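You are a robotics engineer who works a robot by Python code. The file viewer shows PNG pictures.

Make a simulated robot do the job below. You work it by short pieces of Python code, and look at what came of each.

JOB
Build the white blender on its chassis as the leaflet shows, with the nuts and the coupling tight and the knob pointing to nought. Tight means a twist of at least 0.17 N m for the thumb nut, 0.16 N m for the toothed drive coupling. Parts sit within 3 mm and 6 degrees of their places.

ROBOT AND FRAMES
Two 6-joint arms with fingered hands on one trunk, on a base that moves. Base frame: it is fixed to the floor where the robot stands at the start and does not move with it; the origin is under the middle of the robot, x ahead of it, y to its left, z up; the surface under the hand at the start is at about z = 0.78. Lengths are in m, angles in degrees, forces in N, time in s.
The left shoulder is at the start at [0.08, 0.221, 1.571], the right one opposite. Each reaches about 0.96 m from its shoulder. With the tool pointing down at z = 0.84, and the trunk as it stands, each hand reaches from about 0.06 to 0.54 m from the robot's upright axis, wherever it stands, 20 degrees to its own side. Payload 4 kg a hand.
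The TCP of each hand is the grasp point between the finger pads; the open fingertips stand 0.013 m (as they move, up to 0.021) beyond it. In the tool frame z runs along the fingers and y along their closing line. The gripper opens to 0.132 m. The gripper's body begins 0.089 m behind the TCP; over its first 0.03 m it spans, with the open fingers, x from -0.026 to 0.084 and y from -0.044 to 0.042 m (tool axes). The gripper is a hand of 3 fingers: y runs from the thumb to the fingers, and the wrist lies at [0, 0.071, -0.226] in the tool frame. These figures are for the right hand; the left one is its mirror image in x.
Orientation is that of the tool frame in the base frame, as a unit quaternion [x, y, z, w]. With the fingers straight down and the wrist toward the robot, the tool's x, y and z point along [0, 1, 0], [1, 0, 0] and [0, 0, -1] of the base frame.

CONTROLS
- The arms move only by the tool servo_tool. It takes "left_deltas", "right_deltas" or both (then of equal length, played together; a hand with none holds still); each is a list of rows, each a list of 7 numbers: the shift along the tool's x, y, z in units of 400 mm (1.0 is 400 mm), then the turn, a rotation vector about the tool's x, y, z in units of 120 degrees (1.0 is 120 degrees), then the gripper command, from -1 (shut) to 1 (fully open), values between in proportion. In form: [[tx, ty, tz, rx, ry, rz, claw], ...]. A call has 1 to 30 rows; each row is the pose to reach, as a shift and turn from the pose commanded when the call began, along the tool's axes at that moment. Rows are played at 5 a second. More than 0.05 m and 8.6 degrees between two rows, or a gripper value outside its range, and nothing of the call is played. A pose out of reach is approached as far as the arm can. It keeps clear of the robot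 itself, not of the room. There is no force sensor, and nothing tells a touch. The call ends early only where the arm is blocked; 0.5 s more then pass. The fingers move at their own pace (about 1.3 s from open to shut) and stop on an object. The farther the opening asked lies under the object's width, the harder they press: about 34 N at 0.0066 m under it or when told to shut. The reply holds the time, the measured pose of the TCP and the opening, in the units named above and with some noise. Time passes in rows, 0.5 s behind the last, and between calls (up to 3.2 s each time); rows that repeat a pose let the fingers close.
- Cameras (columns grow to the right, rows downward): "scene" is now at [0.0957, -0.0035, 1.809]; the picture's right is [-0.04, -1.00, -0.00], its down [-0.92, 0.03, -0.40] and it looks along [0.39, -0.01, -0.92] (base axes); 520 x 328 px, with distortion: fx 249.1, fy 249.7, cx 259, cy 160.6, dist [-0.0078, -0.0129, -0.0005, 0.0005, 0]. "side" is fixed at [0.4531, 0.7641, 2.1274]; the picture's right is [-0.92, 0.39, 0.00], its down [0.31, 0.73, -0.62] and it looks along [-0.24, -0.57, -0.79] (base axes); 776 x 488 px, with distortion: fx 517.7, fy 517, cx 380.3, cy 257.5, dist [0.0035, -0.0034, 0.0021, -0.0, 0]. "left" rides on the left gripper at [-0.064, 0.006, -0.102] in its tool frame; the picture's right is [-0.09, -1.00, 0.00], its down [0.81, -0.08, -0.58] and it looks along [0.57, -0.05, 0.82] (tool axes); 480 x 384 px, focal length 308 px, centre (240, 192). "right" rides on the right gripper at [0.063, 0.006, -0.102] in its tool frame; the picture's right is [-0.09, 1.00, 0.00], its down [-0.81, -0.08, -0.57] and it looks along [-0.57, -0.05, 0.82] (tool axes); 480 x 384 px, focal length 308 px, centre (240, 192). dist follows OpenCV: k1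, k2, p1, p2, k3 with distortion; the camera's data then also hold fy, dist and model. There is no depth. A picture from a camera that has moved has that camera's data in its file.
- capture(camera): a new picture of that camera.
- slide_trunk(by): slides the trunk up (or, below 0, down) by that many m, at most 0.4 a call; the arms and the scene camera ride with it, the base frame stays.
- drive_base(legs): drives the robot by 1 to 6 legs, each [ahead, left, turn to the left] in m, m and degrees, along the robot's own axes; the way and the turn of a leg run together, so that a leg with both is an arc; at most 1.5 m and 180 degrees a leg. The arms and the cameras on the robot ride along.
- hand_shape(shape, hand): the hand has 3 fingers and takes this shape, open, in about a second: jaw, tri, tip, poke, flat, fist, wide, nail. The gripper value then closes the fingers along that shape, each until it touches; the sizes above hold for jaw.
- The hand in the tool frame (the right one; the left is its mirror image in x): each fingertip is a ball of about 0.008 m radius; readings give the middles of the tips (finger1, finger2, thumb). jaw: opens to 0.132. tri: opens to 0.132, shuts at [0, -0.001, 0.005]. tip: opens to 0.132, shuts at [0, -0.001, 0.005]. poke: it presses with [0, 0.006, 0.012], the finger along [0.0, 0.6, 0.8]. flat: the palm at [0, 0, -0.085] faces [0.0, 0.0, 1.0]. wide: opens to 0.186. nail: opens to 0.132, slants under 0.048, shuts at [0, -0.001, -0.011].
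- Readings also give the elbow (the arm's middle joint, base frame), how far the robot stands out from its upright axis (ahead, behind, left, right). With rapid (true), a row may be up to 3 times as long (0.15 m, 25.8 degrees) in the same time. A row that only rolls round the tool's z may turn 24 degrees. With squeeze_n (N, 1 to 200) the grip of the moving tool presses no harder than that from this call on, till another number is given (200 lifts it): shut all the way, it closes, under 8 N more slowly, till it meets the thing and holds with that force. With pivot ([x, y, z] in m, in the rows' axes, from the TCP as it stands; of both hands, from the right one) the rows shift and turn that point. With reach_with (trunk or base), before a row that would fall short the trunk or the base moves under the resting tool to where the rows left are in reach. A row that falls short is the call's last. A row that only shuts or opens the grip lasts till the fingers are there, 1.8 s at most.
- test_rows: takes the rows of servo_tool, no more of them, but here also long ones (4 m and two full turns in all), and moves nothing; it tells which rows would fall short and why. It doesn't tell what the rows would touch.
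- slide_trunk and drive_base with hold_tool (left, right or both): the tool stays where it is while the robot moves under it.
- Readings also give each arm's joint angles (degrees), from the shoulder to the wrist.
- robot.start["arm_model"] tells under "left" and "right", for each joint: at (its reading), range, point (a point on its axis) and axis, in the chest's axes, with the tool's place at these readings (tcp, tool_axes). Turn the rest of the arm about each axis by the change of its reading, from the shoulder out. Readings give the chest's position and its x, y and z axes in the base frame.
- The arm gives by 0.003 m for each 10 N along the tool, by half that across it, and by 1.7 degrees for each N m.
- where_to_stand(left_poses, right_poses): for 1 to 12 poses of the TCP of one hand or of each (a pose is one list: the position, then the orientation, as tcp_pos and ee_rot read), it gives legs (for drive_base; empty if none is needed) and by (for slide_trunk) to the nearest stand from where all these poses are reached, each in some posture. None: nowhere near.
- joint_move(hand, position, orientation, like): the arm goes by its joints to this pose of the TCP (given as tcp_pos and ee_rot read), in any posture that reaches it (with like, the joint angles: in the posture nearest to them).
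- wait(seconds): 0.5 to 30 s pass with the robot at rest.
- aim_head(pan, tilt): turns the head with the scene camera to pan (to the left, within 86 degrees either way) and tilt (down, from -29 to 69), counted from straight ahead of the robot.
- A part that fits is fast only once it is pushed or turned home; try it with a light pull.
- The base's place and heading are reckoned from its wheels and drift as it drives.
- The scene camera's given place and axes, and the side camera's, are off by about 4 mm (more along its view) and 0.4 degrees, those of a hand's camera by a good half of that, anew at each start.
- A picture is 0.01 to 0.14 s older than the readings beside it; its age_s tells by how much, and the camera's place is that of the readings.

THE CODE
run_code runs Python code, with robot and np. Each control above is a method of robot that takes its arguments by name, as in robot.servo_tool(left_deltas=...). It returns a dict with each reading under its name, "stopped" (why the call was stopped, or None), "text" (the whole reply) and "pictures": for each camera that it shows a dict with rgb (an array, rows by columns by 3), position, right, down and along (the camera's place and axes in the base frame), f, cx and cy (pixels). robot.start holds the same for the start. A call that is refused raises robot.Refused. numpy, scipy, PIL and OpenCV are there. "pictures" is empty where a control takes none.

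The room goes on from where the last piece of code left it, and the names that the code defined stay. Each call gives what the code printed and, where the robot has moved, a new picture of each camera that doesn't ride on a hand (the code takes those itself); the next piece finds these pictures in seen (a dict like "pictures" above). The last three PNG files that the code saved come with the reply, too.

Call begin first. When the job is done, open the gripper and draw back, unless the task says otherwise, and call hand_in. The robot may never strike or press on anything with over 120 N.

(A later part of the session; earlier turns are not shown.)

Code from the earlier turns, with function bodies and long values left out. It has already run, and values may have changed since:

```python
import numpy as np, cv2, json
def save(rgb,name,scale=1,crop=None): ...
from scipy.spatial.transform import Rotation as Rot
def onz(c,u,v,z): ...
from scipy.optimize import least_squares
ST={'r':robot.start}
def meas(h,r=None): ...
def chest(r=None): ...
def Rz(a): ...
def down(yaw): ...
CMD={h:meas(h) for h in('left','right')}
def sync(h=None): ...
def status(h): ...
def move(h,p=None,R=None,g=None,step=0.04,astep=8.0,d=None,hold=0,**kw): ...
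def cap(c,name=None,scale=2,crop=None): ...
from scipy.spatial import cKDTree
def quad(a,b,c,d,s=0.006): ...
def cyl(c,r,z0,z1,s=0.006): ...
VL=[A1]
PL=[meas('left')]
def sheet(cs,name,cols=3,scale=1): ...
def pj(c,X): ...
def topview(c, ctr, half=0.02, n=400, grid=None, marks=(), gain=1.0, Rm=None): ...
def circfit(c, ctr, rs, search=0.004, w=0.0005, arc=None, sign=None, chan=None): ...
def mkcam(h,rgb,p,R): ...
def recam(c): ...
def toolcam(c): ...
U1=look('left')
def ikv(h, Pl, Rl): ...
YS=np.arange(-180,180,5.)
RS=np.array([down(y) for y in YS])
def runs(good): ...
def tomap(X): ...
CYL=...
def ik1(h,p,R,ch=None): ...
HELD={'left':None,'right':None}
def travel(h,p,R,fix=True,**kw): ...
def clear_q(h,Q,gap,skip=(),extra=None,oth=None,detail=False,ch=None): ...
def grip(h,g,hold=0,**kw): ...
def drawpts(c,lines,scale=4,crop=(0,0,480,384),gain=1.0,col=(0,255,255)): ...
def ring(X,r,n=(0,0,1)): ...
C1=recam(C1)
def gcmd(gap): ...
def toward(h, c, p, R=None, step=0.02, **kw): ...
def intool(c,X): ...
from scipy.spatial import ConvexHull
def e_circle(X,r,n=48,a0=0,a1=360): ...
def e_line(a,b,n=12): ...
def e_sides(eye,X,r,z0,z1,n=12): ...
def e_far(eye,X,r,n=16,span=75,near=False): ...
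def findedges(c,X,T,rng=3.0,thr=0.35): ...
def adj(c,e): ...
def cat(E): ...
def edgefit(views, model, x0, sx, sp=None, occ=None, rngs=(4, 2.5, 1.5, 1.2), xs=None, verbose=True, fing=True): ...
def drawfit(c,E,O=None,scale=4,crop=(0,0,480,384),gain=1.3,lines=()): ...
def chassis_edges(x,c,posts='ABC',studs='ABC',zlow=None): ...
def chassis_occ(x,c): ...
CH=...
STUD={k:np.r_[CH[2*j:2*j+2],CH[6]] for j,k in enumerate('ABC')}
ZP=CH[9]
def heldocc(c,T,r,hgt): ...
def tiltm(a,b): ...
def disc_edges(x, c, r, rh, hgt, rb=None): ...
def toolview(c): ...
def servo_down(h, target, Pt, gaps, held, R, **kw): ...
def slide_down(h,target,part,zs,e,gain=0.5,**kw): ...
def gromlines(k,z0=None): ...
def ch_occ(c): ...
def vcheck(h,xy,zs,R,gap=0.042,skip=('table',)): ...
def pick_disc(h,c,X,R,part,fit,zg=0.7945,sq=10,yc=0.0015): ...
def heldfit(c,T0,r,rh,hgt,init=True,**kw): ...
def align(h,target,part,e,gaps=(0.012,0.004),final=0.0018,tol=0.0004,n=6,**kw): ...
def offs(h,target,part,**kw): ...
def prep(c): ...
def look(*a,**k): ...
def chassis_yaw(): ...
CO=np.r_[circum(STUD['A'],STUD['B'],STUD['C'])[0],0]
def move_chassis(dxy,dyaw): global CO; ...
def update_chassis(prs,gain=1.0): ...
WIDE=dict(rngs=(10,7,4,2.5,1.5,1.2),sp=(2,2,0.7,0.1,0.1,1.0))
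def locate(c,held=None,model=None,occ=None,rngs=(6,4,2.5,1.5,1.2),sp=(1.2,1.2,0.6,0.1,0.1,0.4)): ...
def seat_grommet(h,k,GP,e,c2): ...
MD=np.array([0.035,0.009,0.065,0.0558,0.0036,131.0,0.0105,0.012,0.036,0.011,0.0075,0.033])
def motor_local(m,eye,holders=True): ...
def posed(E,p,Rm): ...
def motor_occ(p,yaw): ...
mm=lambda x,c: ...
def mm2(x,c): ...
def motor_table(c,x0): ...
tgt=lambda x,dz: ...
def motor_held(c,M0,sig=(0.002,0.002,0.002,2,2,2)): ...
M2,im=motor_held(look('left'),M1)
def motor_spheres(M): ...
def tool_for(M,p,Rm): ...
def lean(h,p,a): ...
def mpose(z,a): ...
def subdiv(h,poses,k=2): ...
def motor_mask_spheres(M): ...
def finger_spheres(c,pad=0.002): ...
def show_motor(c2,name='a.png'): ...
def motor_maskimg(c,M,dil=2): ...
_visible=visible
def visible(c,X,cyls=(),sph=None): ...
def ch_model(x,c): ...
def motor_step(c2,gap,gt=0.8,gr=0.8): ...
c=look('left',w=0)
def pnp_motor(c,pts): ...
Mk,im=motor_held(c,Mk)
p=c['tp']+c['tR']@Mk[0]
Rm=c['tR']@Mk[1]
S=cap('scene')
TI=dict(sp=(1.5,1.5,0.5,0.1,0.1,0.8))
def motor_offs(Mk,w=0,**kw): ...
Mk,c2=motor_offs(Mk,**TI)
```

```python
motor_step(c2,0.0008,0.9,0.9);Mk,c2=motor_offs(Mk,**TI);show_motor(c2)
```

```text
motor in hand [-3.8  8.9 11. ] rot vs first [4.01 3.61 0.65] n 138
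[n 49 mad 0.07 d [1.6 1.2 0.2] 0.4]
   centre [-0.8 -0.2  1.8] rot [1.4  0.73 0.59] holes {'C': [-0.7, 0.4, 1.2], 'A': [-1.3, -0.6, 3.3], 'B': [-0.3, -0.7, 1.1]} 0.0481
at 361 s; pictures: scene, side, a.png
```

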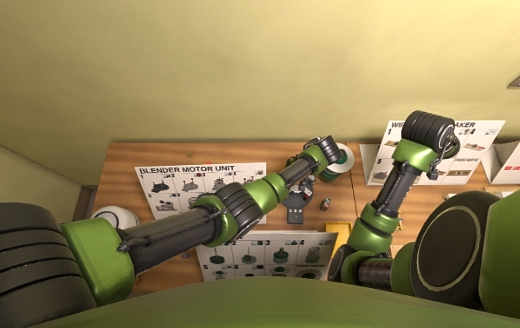

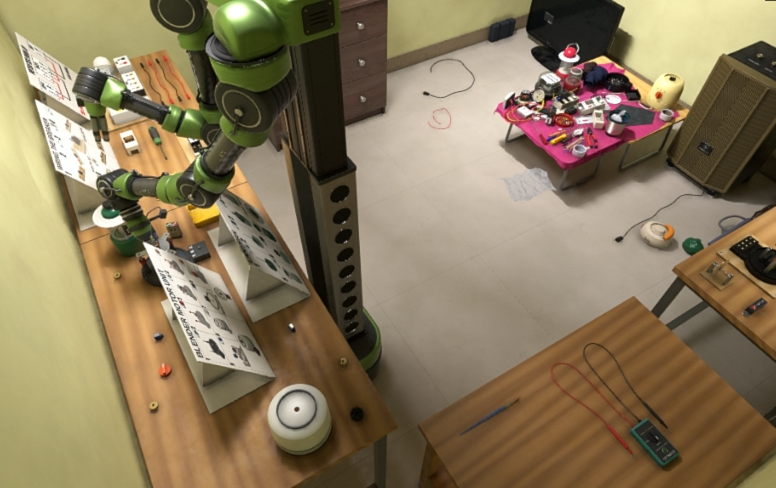

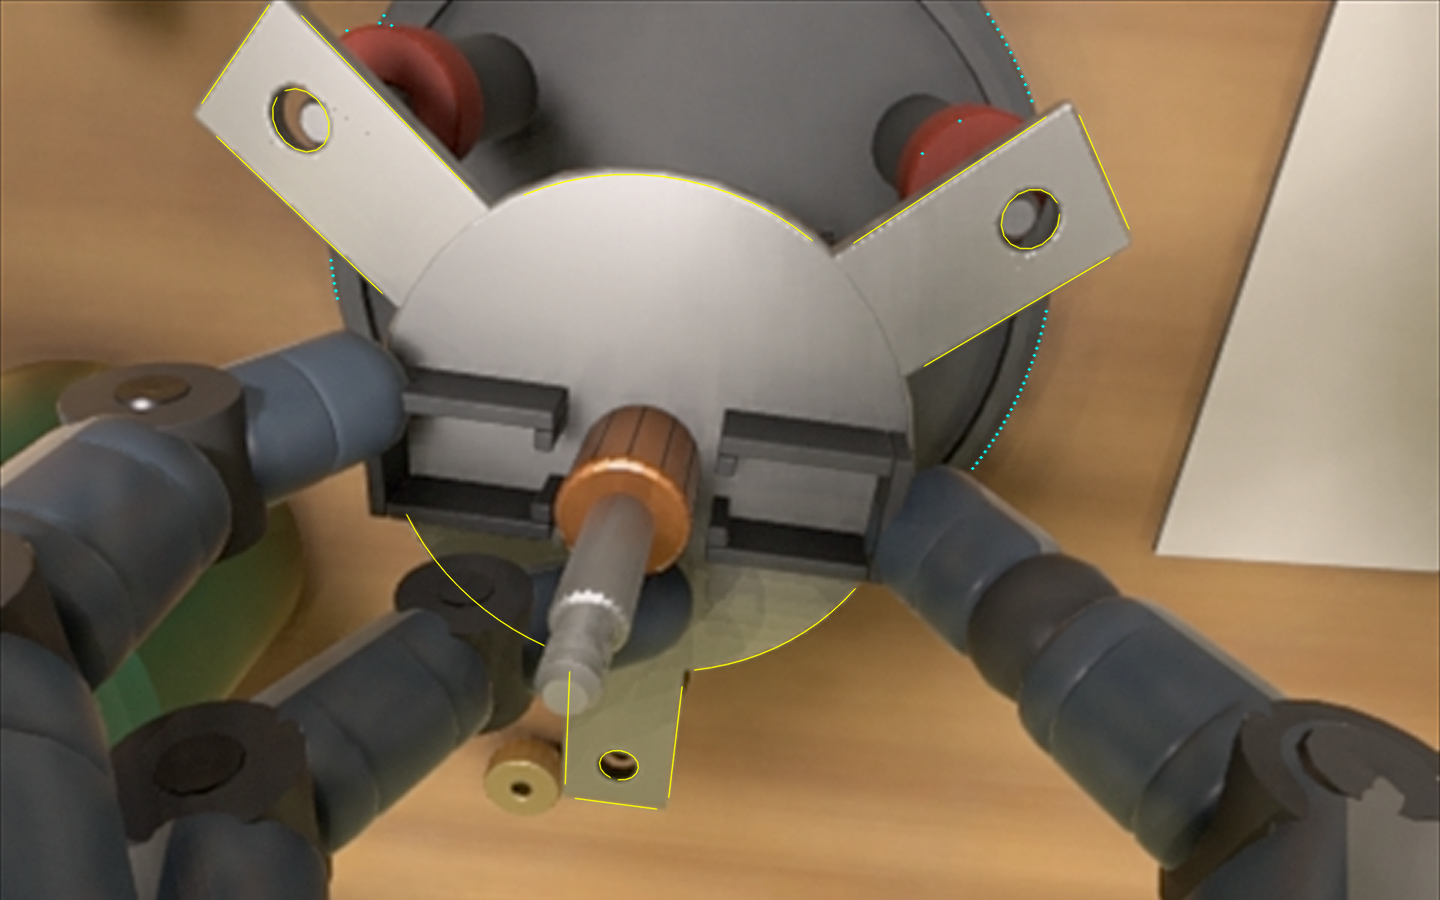

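```python
tB,tA=onz(c2,105.2,40.8,0.8768),onz(c2,340,72,0.8768);print('tips vs model',(tA-STUD['A'])*1000,(tB-STUD['B'])*1000,np.degrees(np.arctan2(*(tA-tB)[1::-1]))-90,chassis_yaw())
dy=np.degrees(np.arctan2(*(tA-tB)[1::-1]))-90-chassis_yaw();c2['rv'][2]-=dy;print('yaw err',c2['rv'][2])
motor_step(c2,-0.003,0.7,0.7);Mk,c2=motor_offs(Mk,**TI);show_motor(c2)
```

```text
tips vs model [-0.6102  0.0327  0.0039] [ 0.3475 -0.8804  0.0039] 5.762561862532749 5.240000000000011
yaw err 0.0639653442937379
 motor in hand [-3.4  9.2 11.3] rot vs first [3.47 4.74 1.02] n 129
[n 51 mad 0.12 d [0.3 0.  0.9] 0.0]
   centre [-0.5  0.6 -3.6] rot [ 0.05 -0.74 -0.13] holes {'C': [-0.4, 0.5, -2.9], 'A': [-0.6, 0.8, -4.1], 'B': [-0.7, 0.5, -4.1]} 0.048
at 362 s; pictures: scene, side, a.png
```

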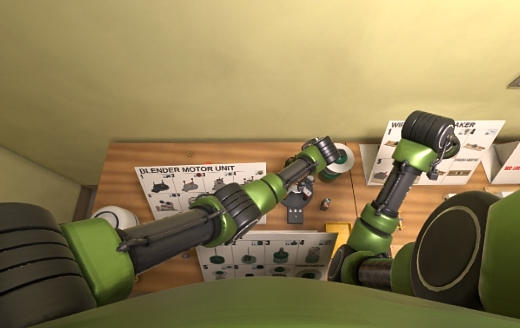

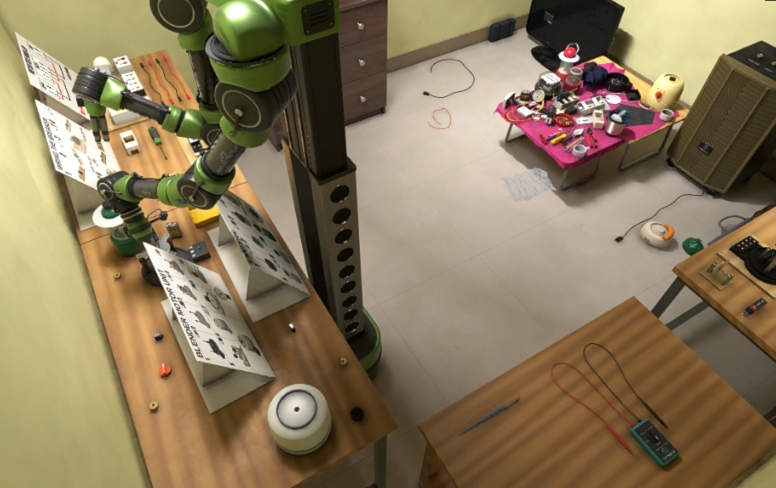

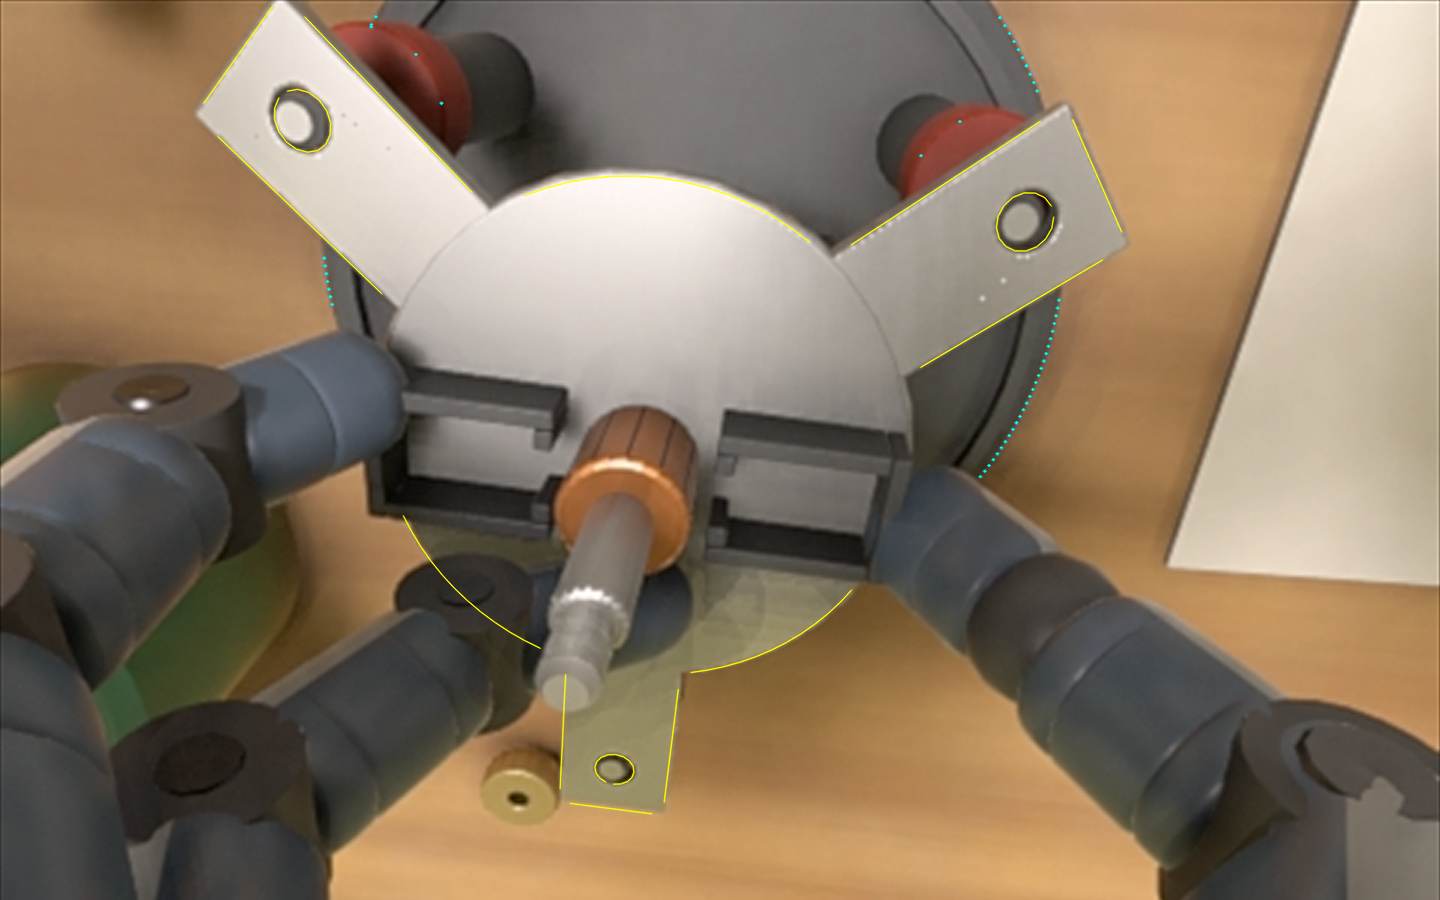

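```python
print(status('left'),ik1('left',meas('left')[0]-[0,0,0.02],meas('left')[1]))
for g in(-0.011,-0.018,-0.0228):
    motor_step(c2,g,0.3,0.3);Mk,c2=motor_offs(Mk,**TI)
show_motor(c2)
```

```text
left t=361.9 p=[ 0.6865 -0.416   0.886 ] yaw=-83.8 err_mm=[-1.7  1.1 -1.5] rot_err=[ 0.1  0.3 -0.1] gap=0.048 q=[-52.8, 28.7, 0.0, 47.2, -20.5, -106.2, -41.8] (array([ -52.6702,   32.2334,    0.    ,   37.0524,  -20.0903, -100.2102,  -39.6831]), np.float64(14.789784574051126))
 motor in hand [-3.7  9.4 11. ] rot vs first [3.84 4.57 0.91] n 134
[n 51 mad 0.07 d [ 1.   0.  -0.1] 0.3]
   centre [ -0.2   0.9 -10.7] rot [ 0.36 -0.42  0.3 ] holes {'C': [-0.1, 1.2, -10.2], 'A': [-0.6, 0.8, -10.7], 'B': [-0.0, 0.6, -11.2]} 0.0476
 motor in hand [-3.5  9.4 11.6] rot vs first [3.35 4.02 1.32] n 118
[n 71 mad 0.10 d [1.8 0.3 0.3] 0.1]
   centre [ -0.6  -0.3 -17.8] rot [-0.12 -0.03 -0.43] holes {'C': [-0.4, -0.8, -17.8], 'A': [-0.5, 0.0, -17.9], 'B': [-1.0, -0.3, -17.7]} 0.0476
 motor in hand [-3.7  9.3 11.1] rot vs first [3.74 4.57 1.2 ] n 125
[n 76 mad 0.11 d [0.7 1.1 0. ] -0.0]
   centre [  0.6   0.1 -21.4] rot [ 0.11 -0.5  -0.36] holes {'C': [0.8, -0.2, -20.9], 'A': [0.7, 0.4, -21.7], 'B': [0.3, 0.1, -21.8]} 0.0476
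at 365 s; pictures: scene, side, a.png
```

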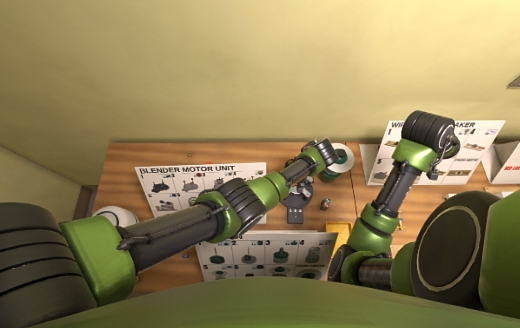

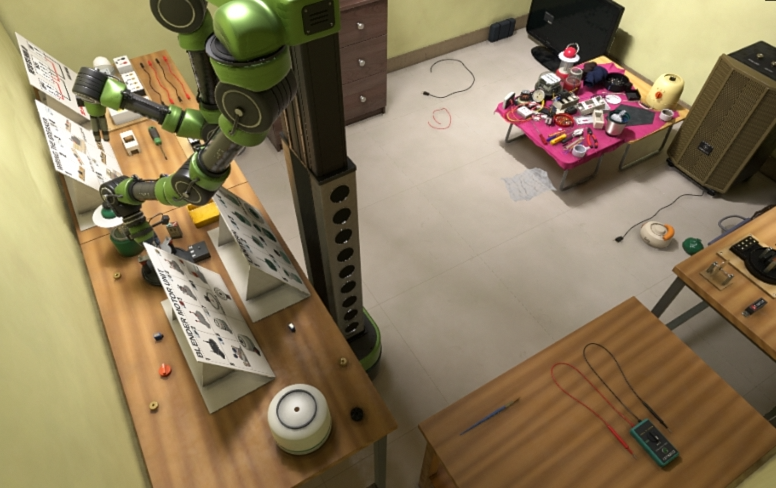

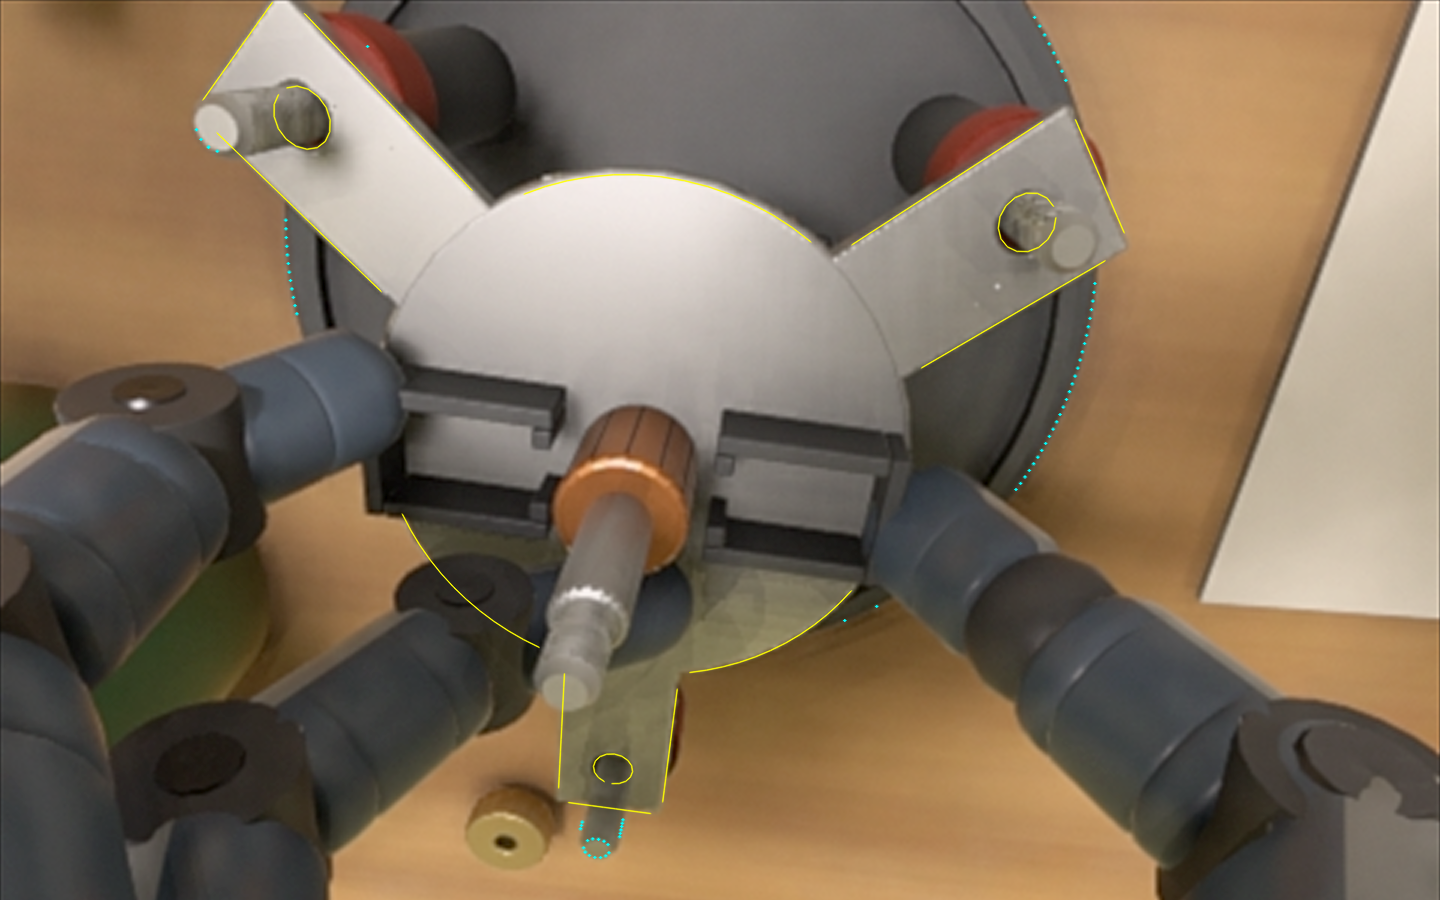

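```python
move('left',d=(0,0,-0.0015),verbose=False);Mk,c2=motor_offs(Mk,**TI)
r=grip('left',gcmd(0.104),hold=1);print(r['left_fingertips']);HELD['left']=None
move('left',d=(0,0,0.025),step=0.008,verbose=False);sync('left')
move('left',np.r_[CO[:2],0.93],down(-125),step=0.01,astep=5)
ZM=ZP+0.015
def asm_model(x,c):
    E=[];eye=c['position']
    for j,k in enumerate('ABC'):
        q=CH[2*j:2*j+2];E+=e_sides(eye,q,CH[7],ZM+0.002,CH[6]-0.001,12)+[e_circle(np.r_[q,CH[6]],CH[14],14)]
    return E+[e_circle(np.r_[CH[10:12],CH[13]],CH[12],200)]+posed(motor_local(MD,None,False),np.r_[CO[:2]+MOFF[:2],ZM],Rz(chassis_yaw()+MOFF[2]))
MOFF=np.zeros(3)
def asm_occ(c):
    m=np.r_[CO[:2],ZM];L=chassis_occ(CH,c)+motor_occ(m,0)+[(m,0.0345,0.80,ZM-0.0005)]+[(STUD[k],0.0105,ZP,ZM-0.0005) for k in 'ABC']
    Rm=Rz(chassis_yaw());L+=[(m+Rm@[0,v,0],0.0105,ZM,ZM+0.010) for v in(-0.027,-0.018,0.018,0.027)]+[(m+Rm@Rz(a)@[0.042,0,0],0.0095,ZM-0.004,ZM-0.0005) for a in(0,131,-131)]
    return L
AK=dict(model=asm_model,occ=asm_occ)
c=look('left');c2=locate(c,**AK,**WIDE);save(drawfit(c2,asm_model(0,c2),c2['O'],3,(0,0,480,300)),'a.png')
```

```text
motor in hand [-3.7  9.7 10.8] rot vs first [3.76 4.55 1.18] n 119
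[n 80 mad 0.14 d [0.8 0.8 0.3] -0.0]
   centre [  0.5   0.1 -21.5] rot [ 0.11 -0.46 -0.32] holes {'C': [0.7, -0.2, -21.0], 'A': [0.6, 0.4, -21.7], 'B': [0.3, 0.2, -21.8]} 0.0474
[[-0.0122, 0.0603, 0.0052], [0.0122, 0.0608, 0.0061], [0.0004, -0.0613, 0.0044]]
left t=370.9 p=[ 0.685  -0.4285  0.9304] yaw=-125.0 err_mm=[ 0.1 -1.3  0.4] rot_err=[-0.1  0.  -0. ] gap=0.1046 q=[-59.3, 19.7, 0.0, 68.1, -38.7, -98.0, -76.5]
[n 270 mad 0.16 d [0.1 0.7 0.4] -0.3]
at 371 s; pictures: scene, side, a.png
```

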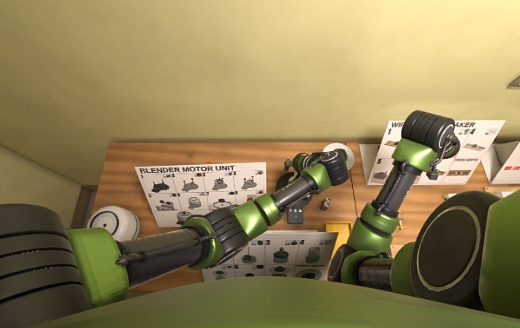

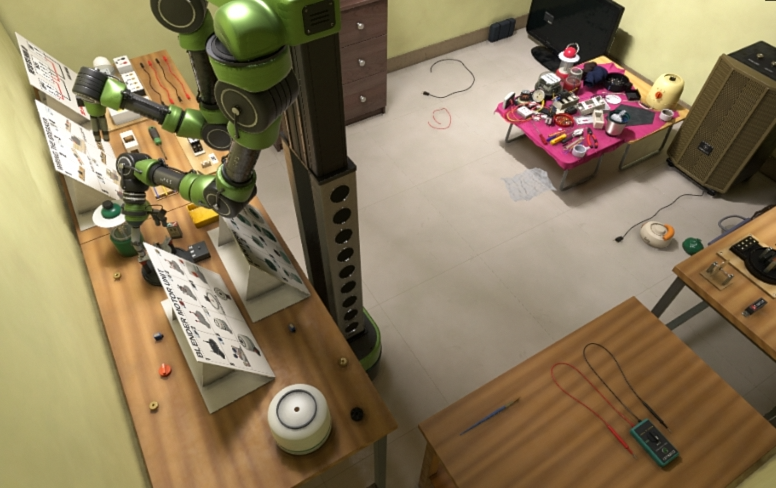

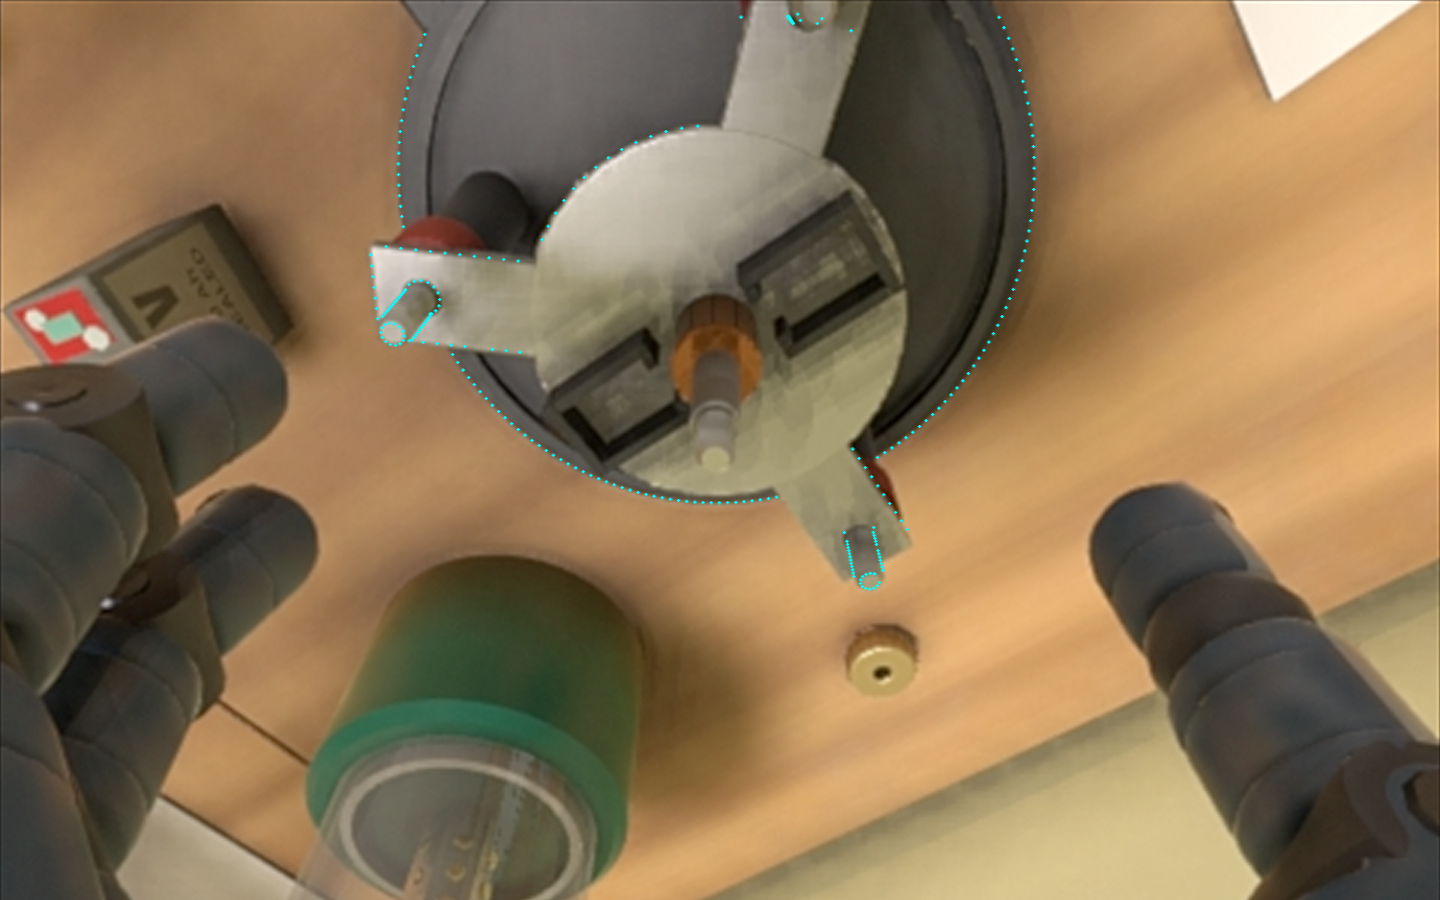

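```python
update_chassis([(c,c2)],0.7)
def sync_cyl():
    m=tuple(tomap(CO)[:2]);CYL['shaft']=(m,0.0045,0.907)
sync_cyl();move('left',d=(0.02,0.0,0.02),verbose=False);grip('left',gcmd(0.044))
N2=onz(C1,190.3,69.5,0.795);R=down(-90)
print(vcheck('left',N2,(0.795,0.835),R))
travel('left',np.r_[N2[:2],0.832],R,fix=False,iters=1500,minc=0.025)
c=look('left');X=circfit(c,N2,[0.003],search=0.005,sign=[1])[0];print(X,intool(c,X))
sheet([topview(c,X,0.02,640,0.005,gain=1.2),drawpts(c,[ring(X,0.0115),ring(X,0.003),ring(np.r_[X[:2],0.781],0.0115)],8,(200,80,280,160),1.2)],'a.png',2)
```

```text
shift mm [[-0.1, -0.4]] yaw [0.32]
chassis [ 0.6848 -0.4275] yaw 5.46
[(0.795, 16, 31, (0.025, 'fixed', (0, 37))), (0.835, 35, 50, (0.026, 'fixed', (0, 28)))]
plan left: 27 rows, clear (0.025, 'fixed', (94, 28)) goal q [ -1.  21.   0.  49. -43. -70. -83.] max tilt 34
[0.7914 0.0378 0.795 ] [0.0047 0.0015 0.0403]
at 382 s; pictures: scene, side, a.png
```

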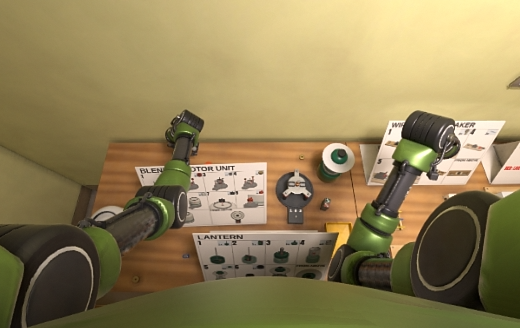

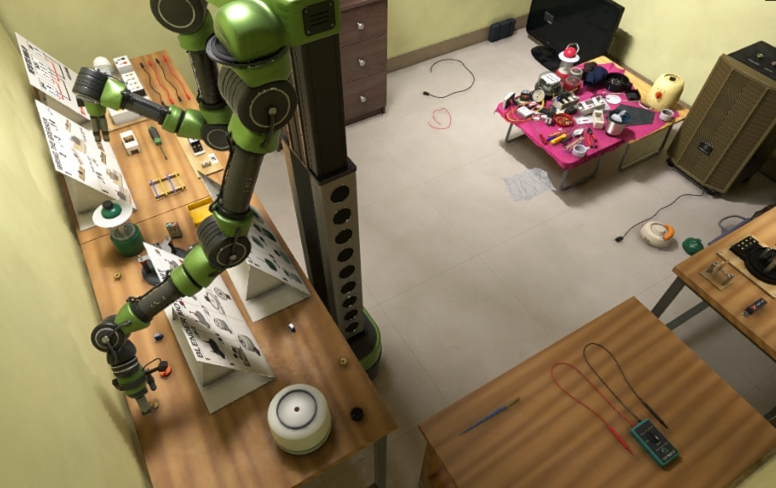

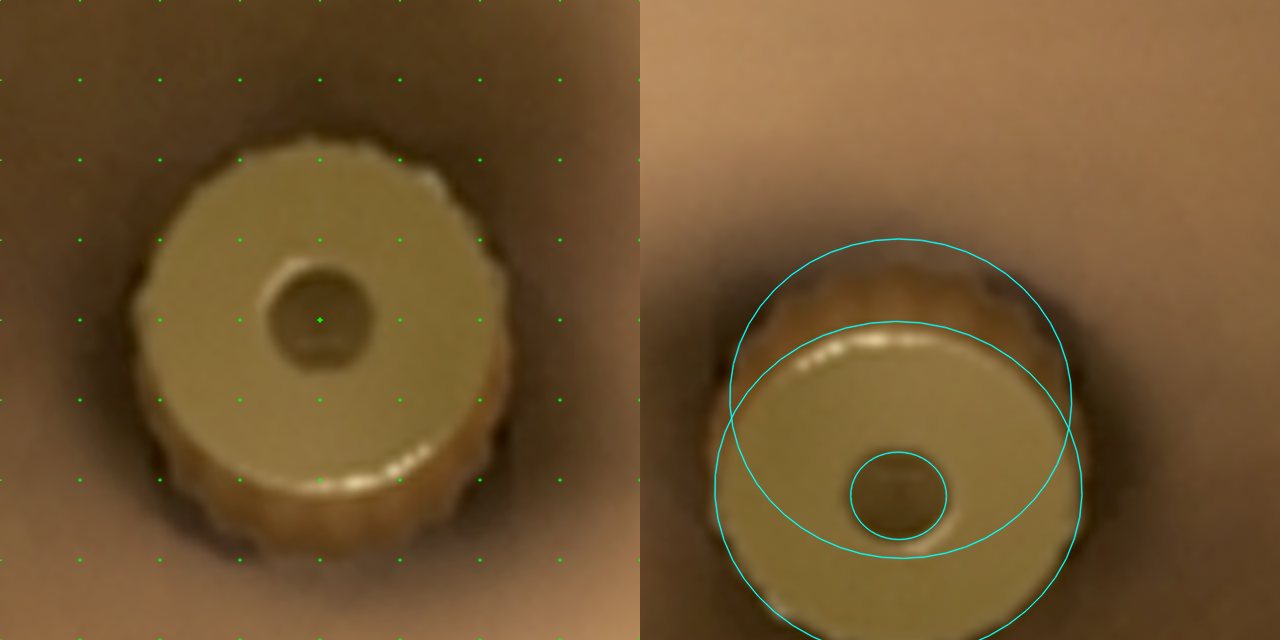

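```python
U1r=recam(U1);VLr=[mkcam('left',c_['rgb'],*p_) for c_,p_ in zip(VL,PL)]
def cyl_edges(eye,X,r,rh,hgt,rb=None): return [e_circle(X,r,48),e_circle(X,rh,20),e_far(eye,np.array(X)-[0,0,hgt],rb or r,24,80,near=True)]
vs=[prep(dict(v)) for v in(U1r,VLr[1],VLr[5])]
xg,vs2,O,sd=edgefit(vs,lambda x,c:cyl_edges(c['position'],x[:3],0.0101,0.0033,0.012),[0.3409,0.108,0.7927],[1e-3,1e-3,1e-4],sp=(0.7,0.1),rngs=(5,3,2,1.5));print(xg)
xn,_,O,sd=edgefit(vs2,lambda x,c:[e_circle(x[:3],x[3],48),e_circle(x[:3],x[4],20)],[0.2863,0.107,0.794,0.011,0.0033],[1e-3,1e-3,2e-3,5e-4,2e-4],rngs=(4,3,2,1.5));print(xn,sd)
save(drawpts(vs2[0],[ring(xg,0.0101),ring(xg-[0,0,.012],0.0101),ring(xn[:3],xn[3]),ring(xn[:3],xn[4]),ring(np.r_[xn[:2],0.7807],0.0118)],11,(320,175,410,265),1.2),'a.png')
```

```text
edges 266 mad px 0.27 dpose 
[0.3409 0.1091 0.7926]
edges 204 mad px 0.24 dpose 
[0.2863 0.1079 0.7948 0.0111 0.0031] [0.     0.     0.0001 0.     0.    ]
at 382 s; pictures: a.png
```

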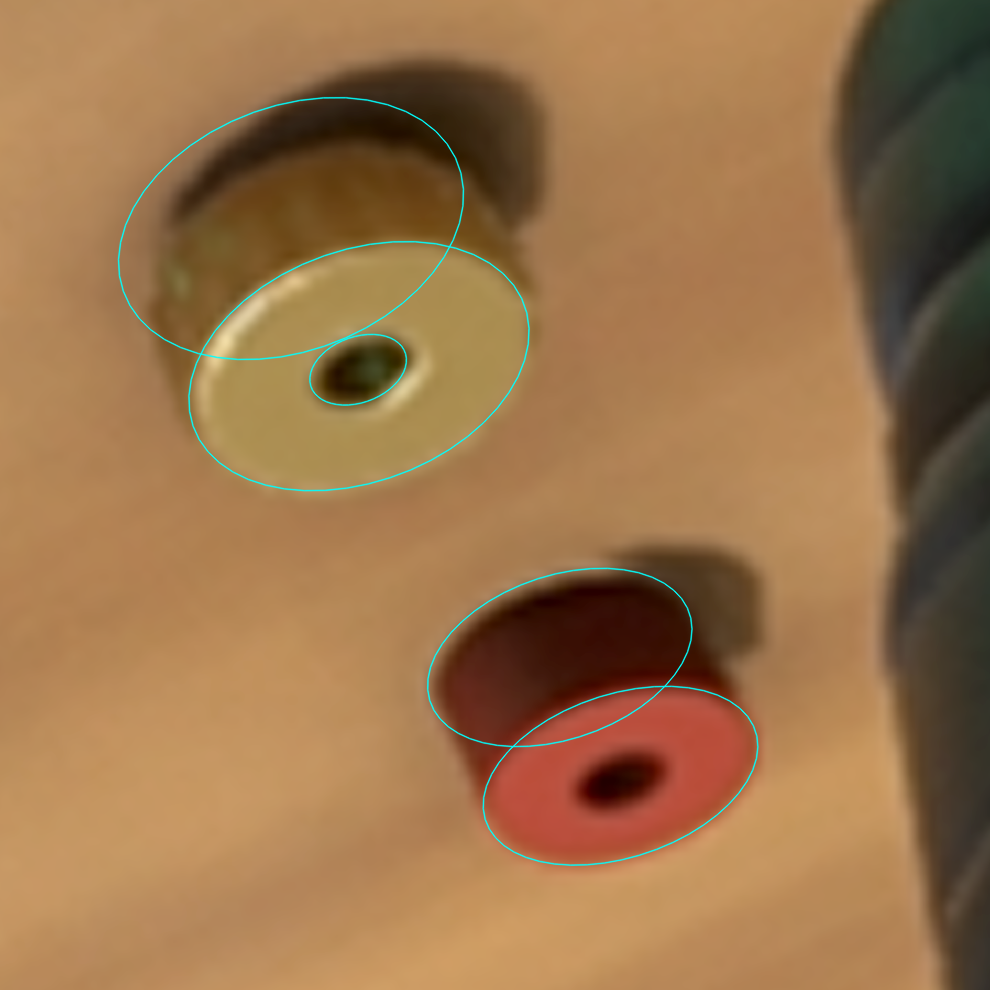

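```python
NUT=dict(T=np.array([0,0.002,0.0]),r=0.0111,rh=0.0031,hgt=0.014,hv=0.010,rb=0.0117)
def offs(h,target,part,**kw):
    c=look(h);x,im=heldfit(c,part['T'],part['r'],part['rh'],part.get('hv',part['hgt']),rb=part.get('rb'),init=part.get('init',True));B=x[:3]+tiltm(*x[3:])@[0,0,part['hgt']]
    c2=locate(c,(x[:3],part.get('rb',part['r']),part['hgt']),**kw);c2['held']=x;c2['im']=im
    e=c2['tp']+c2['tR']@B-target;print(' off',np.round(e*1000,1),'held',np.round(x*[1000,1000,1000,1,1],1),ST['r'][h+'_finger_gap']);return e,c2
def nutfit(c,X0,search=0.004):
    X=circfit(c,np.r_[X0[:2],0.7948],[0.0031,0.0113],search=search)[0]
    x,_,O,sd=edgefit([c],lambda x,c:cyl_edges(c['position'],np.r_[x,0.7948],0.0111,0.0031,0.010,0.0117),X[:2],[1e-3,1e-3],rngs=(2,1.5),verbose=False);return np.r_[x,0.7948]
def pick_disc(h,c,X,R,part,fit,zg=0.7945,sq=10,yc=0.0015):
    toward(h,c,np.r_[X[:2],zg+0.016]-R[:,1]*yc,R);c=look(h);X=fit(c,X);print(np.round(intool(c,X)*1000,1),c['tp'])
    toward(h,c,np.r_[X[:2],zg]-R[:,1]*yc,step=0.005);c=look(h);X=fit(c,X);T=intool(c,X);print(np.round(T*1000,1),c['tp'])
    for i in range(2):
      if np.linalg.norm(T[:2]-[0,yc])>0.0012 or c['tp'][2]>zg+0.0012:
        toward(h,c,c['tp']+0.7*(np.r_[X[:2],zg]-R[:,1]*yc-c['tp']),step=0.005);c=look(h);X=fit(c,X);T=intool(c,X);print(np.round(T*1000,1),c['tp'])
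    r=grip(h,-1,hold=3,squeeze_n=sq);print('gap',r[h+'_finger_gap'])
    move(h,d=(0,0,0.03),step=0.007,verbose=False);c=look(h)
    x,im=heldfit(c,[0,yc,T[2]],part['r'],part['rh'],part.get('hv',part['hgt']),rb=part.get('rb'));print('held',np.round(x*[1000,1000,1000,1,1],2),'gap',ST['r'][h+'_finger_gap'])
    HELD[h]=np.array([[0,0.002,0.008,0.013]]);return {**part,'T':x[:3]},im
X=nutfit(c,X);NP,im=pick_disc('left',c,X,R,NUT,nutfit,zg=0.7948,yc=0.0022);save(im,'a.png')
```

```text
[-0.6  2.4 15.9] [0.7905 0.0403 0.8107]
[-1.9  2.  -0.7] [0.7927 0.0402 0.7941]
[-0.1  1.4  0.1] [0.7918 0.0407 0.7949]
gap 0.0142
held [ 0.    0.77  0.4   1.27 -0.15] gap 0.0147
at 391 s; pictures: scene, side, a.png
```

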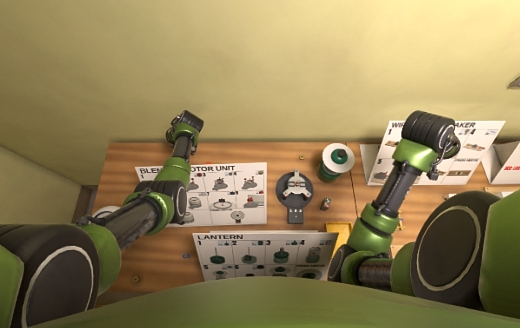

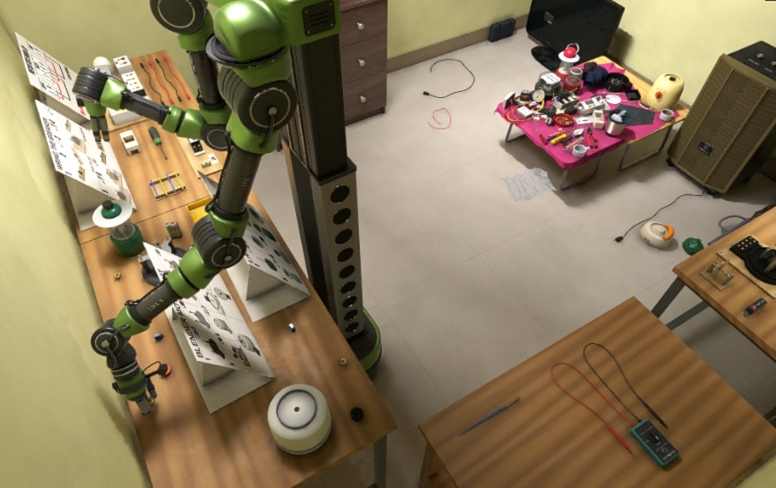

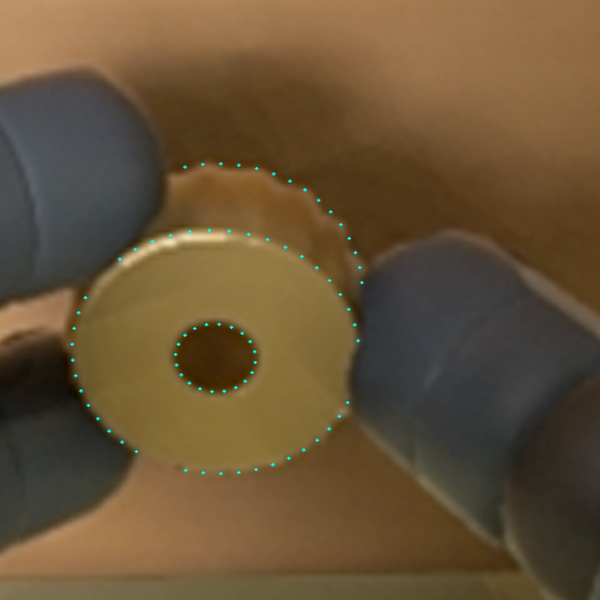

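```python
def hand_spheres(h,gap=0.132):
    s=1 if h=='right' else -1; L=[]
    def seg(a,b,r0,r1,n=4):
        for t in np.linspace(0,1,n): L.append(np.r_[np.array(a)*(1-t)+np.array(b)*t,r0*(1-t)+r1*t])
    yt=gap/2+0.008; k=yt-0.018
    for x in(-0.012,0.012):
        seg((x,yt,0.005),(x,0.0435+k*0.3,-0.048),0.0085,0.0135,6); seg((x,0.0435+k*0.3,-0.06),(x,0.03,-0.1),0.0135,0.014,3)
    seg((0,-yt,0.004),(0,-0.0495-k*0.2,-0.044),0.0085,0.0135,6); seg((0,-0.0495-k*0.2,-0.056),(0,-0.03,-0.1),0.0135,0.014,3)
    seg((0,0,-0.125),(0,0.071,-0.226),0.042,0.063,5)
    seg((s*0.03,0.006,-0.11),(s*0.066,0.006,-0.108),0.022,0.024,3)
    return np.array(L)
def motor_pts():
    Rm=Rz(chassis_yaw());m=np.r_[CO[:2],ZM];L=[cyl((0,0),0.004,0.018,0.0495,0.002),cyl((0,0),0.008,0,0.018,0.002)]
    for s in(1,-1): L+=[quad((-0.0088,s*0.0105,z),(0.0088,s*0.0105,z),(0.0088,s*0.034,z),(-0.0088,s*0.034,z),0.002) for z in(0.005,0.010)]
    return np.vstack(L)@Rm.T+m
def near_scan(h,p,gap,ch=None,minc=0.015,minn=0.002):
    cp,cR=ch or chest();Q,ok,mg=ikv(h,np.tile((np.array(p)-cp)@cR,(len(YS),1)),cR.T@RS);c=clear_q(h,Q,gap,('chassis','shaft'),ch=ch)
    H=hand_spheres(h,gap);X=np.einsum('nij,kj->nki',RS,H[:,:3])+p;d=(cKDTree(motor_pts()).query(X)[0]-H[:,3]).min(1)
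    return (mg>3)&(c>minc)&(d>minn)
cp,cR=chest()
for z in(1.548,1.58):
  ch=(np.r_[cp[:2],z],cR)
  for h in('left','right'):
    for k in 'ABC': print(z,h,k,[(zz,runs(near_scan(h,np.r_[STUD[k][:2],zz],0.028,ch))) for zz in(0.872,0.89,0.915)])
```

```text
1.548 left A [(0.872, [(-150, -75), (115, 115)]), (0.89, [(-160, -90), (5, 30), (100, 130)]), (0.915, [(-170, -105), (15, 125)])]
1.548 left B [(0.872, [(-105, -85), (90, 125), (140, 180)]), (0.89, [(140, 480)]), (0.915, [(-15, 120), (140, 275)])]
1.548 left C [(0.872, [(-175, -175), (-140, -105), (30, 135), (150, 150)]), (0.89, [(20, 135), (150, 265)]), (0.915, [(-5, 135), (150, 290)])]
1.548 right A [(0.872, [(-170, -160), (-140, -75), (115, 115)]), (0.89, [(-140, -90), (-70, -40), (100, 200)]), (0.915, [(-140, -105), (-70, -45), (100, 200)])]
1.548 right B [(0.872, [(-105, -45), (90, 180)]), (0.89, [(-160, -50), (75, 185)]), (0.915, [(-160, -55), (85, 185)])]
1.548 right C [(0.872, [(-175, -175), (-140, -35), (70, 150)]), (0.89, [(-155, -40), (75, 190)]), (0.915, [(-155, -50), (85, 190)])]
1.58 left A [(0.872, [(-150, -75), (115, 115)]), (0.89, [(-160, -90), (-70, -55), (-30, 30), (100, 130)]), (0.915, [(-170, -105), (0, 125)])]
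1.58 left B [(0.872, [(90, 125), (140, 180)]), (0.89, [(0, 125), (140, 260)]), (0.915, [(-35, 120), (140, 300)])]
1.58 left C [(0.872, [(-175, -175), (-140, -130), (55, 135), (150, 150)]), (0.89, [(40, 135), (150, 245)]), (0.915, [(25, 135), (150, 260)])]
1.58 right A [(0.872, [(-170, -160), (-145, -75), (115, 115)]), (0.89, [(-140, -90), (-70, -40), (100, 200)]), (0.915, [(-140, -105), (-70, -45), (90, 200)])]
1.58 right B [(0.872, [(-105, -30), (90, 180)]), (0.89, [(-160, -40), (65, 185)]), (0.915, [(-160, -50), (75, 185)])]
1.58 right C [(0.872, [(-175, -175), (-140, -15), (50, 150)]), (0.89, [(-155, -25), (60, 190)]), (0.915, [(-155, -40), (75, 190)])]
at 391 s; pictures: none, as the robot has not moved
```

```python
move('left',d=(0,0,0.04),verbose=False);R=down(-112)
travel('left',STUD['A']+[0,0,0.027]-R@(NP['T']+[0,0,0.014]),R,fix=False,iters=1500,minc=0.025)
e,c2=offs('left',STUD['A'],NP,**AK,**WIDE)
e,c2=align('left',STUD['A'],NP,e,**AK)
save(drawfit(c2,asm_model(0,c2),c2['O'],3,(0,0,480,300)),'a.png')
```

```text
plan left: 31 rows, clear (0.021, 'chassis', (146, 35)) goal q [ -59.   14.    0.   75.  -36. -106.  -67.] max tilt 49
[n 182 mad 0.25 d [-0.3 -0.3  0.4] 0.2] off [-0.4 -1.  28.3] held [-0.2  1.2  0.5  2.   0.2] 0.015
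[n 155 mad 0.22 d [-1.5 -1.5  0.2] 0.8] off [-1.1 -3.1 10.3] held [-0.1  0.5  0.7  0.5  0.5] 0.0143
[n 146 mad 0.23 d [-0.8 -1.7  0.2] 0.8] off [ 0.2 -0.5  5.7] held [-0.1  0.5  0.6  0.6  0.4] 0.0143
[n 142 mad 0.26 d [-0.4 -1.  -0. ] 0.9] off [ 0.  -0.3  3.2] held [-0.2  0.5  0.5  1.   0.4] 0.0143
[n 144 mad 0.31 d [-0.4 -1.1 -0. ] 0.8] off [ 0.2 -0.1  1.6] held [-0.   0.5  0.8  0.7  0.8] 0.0143
at 406 s; pictures: scene, side, a.png
```

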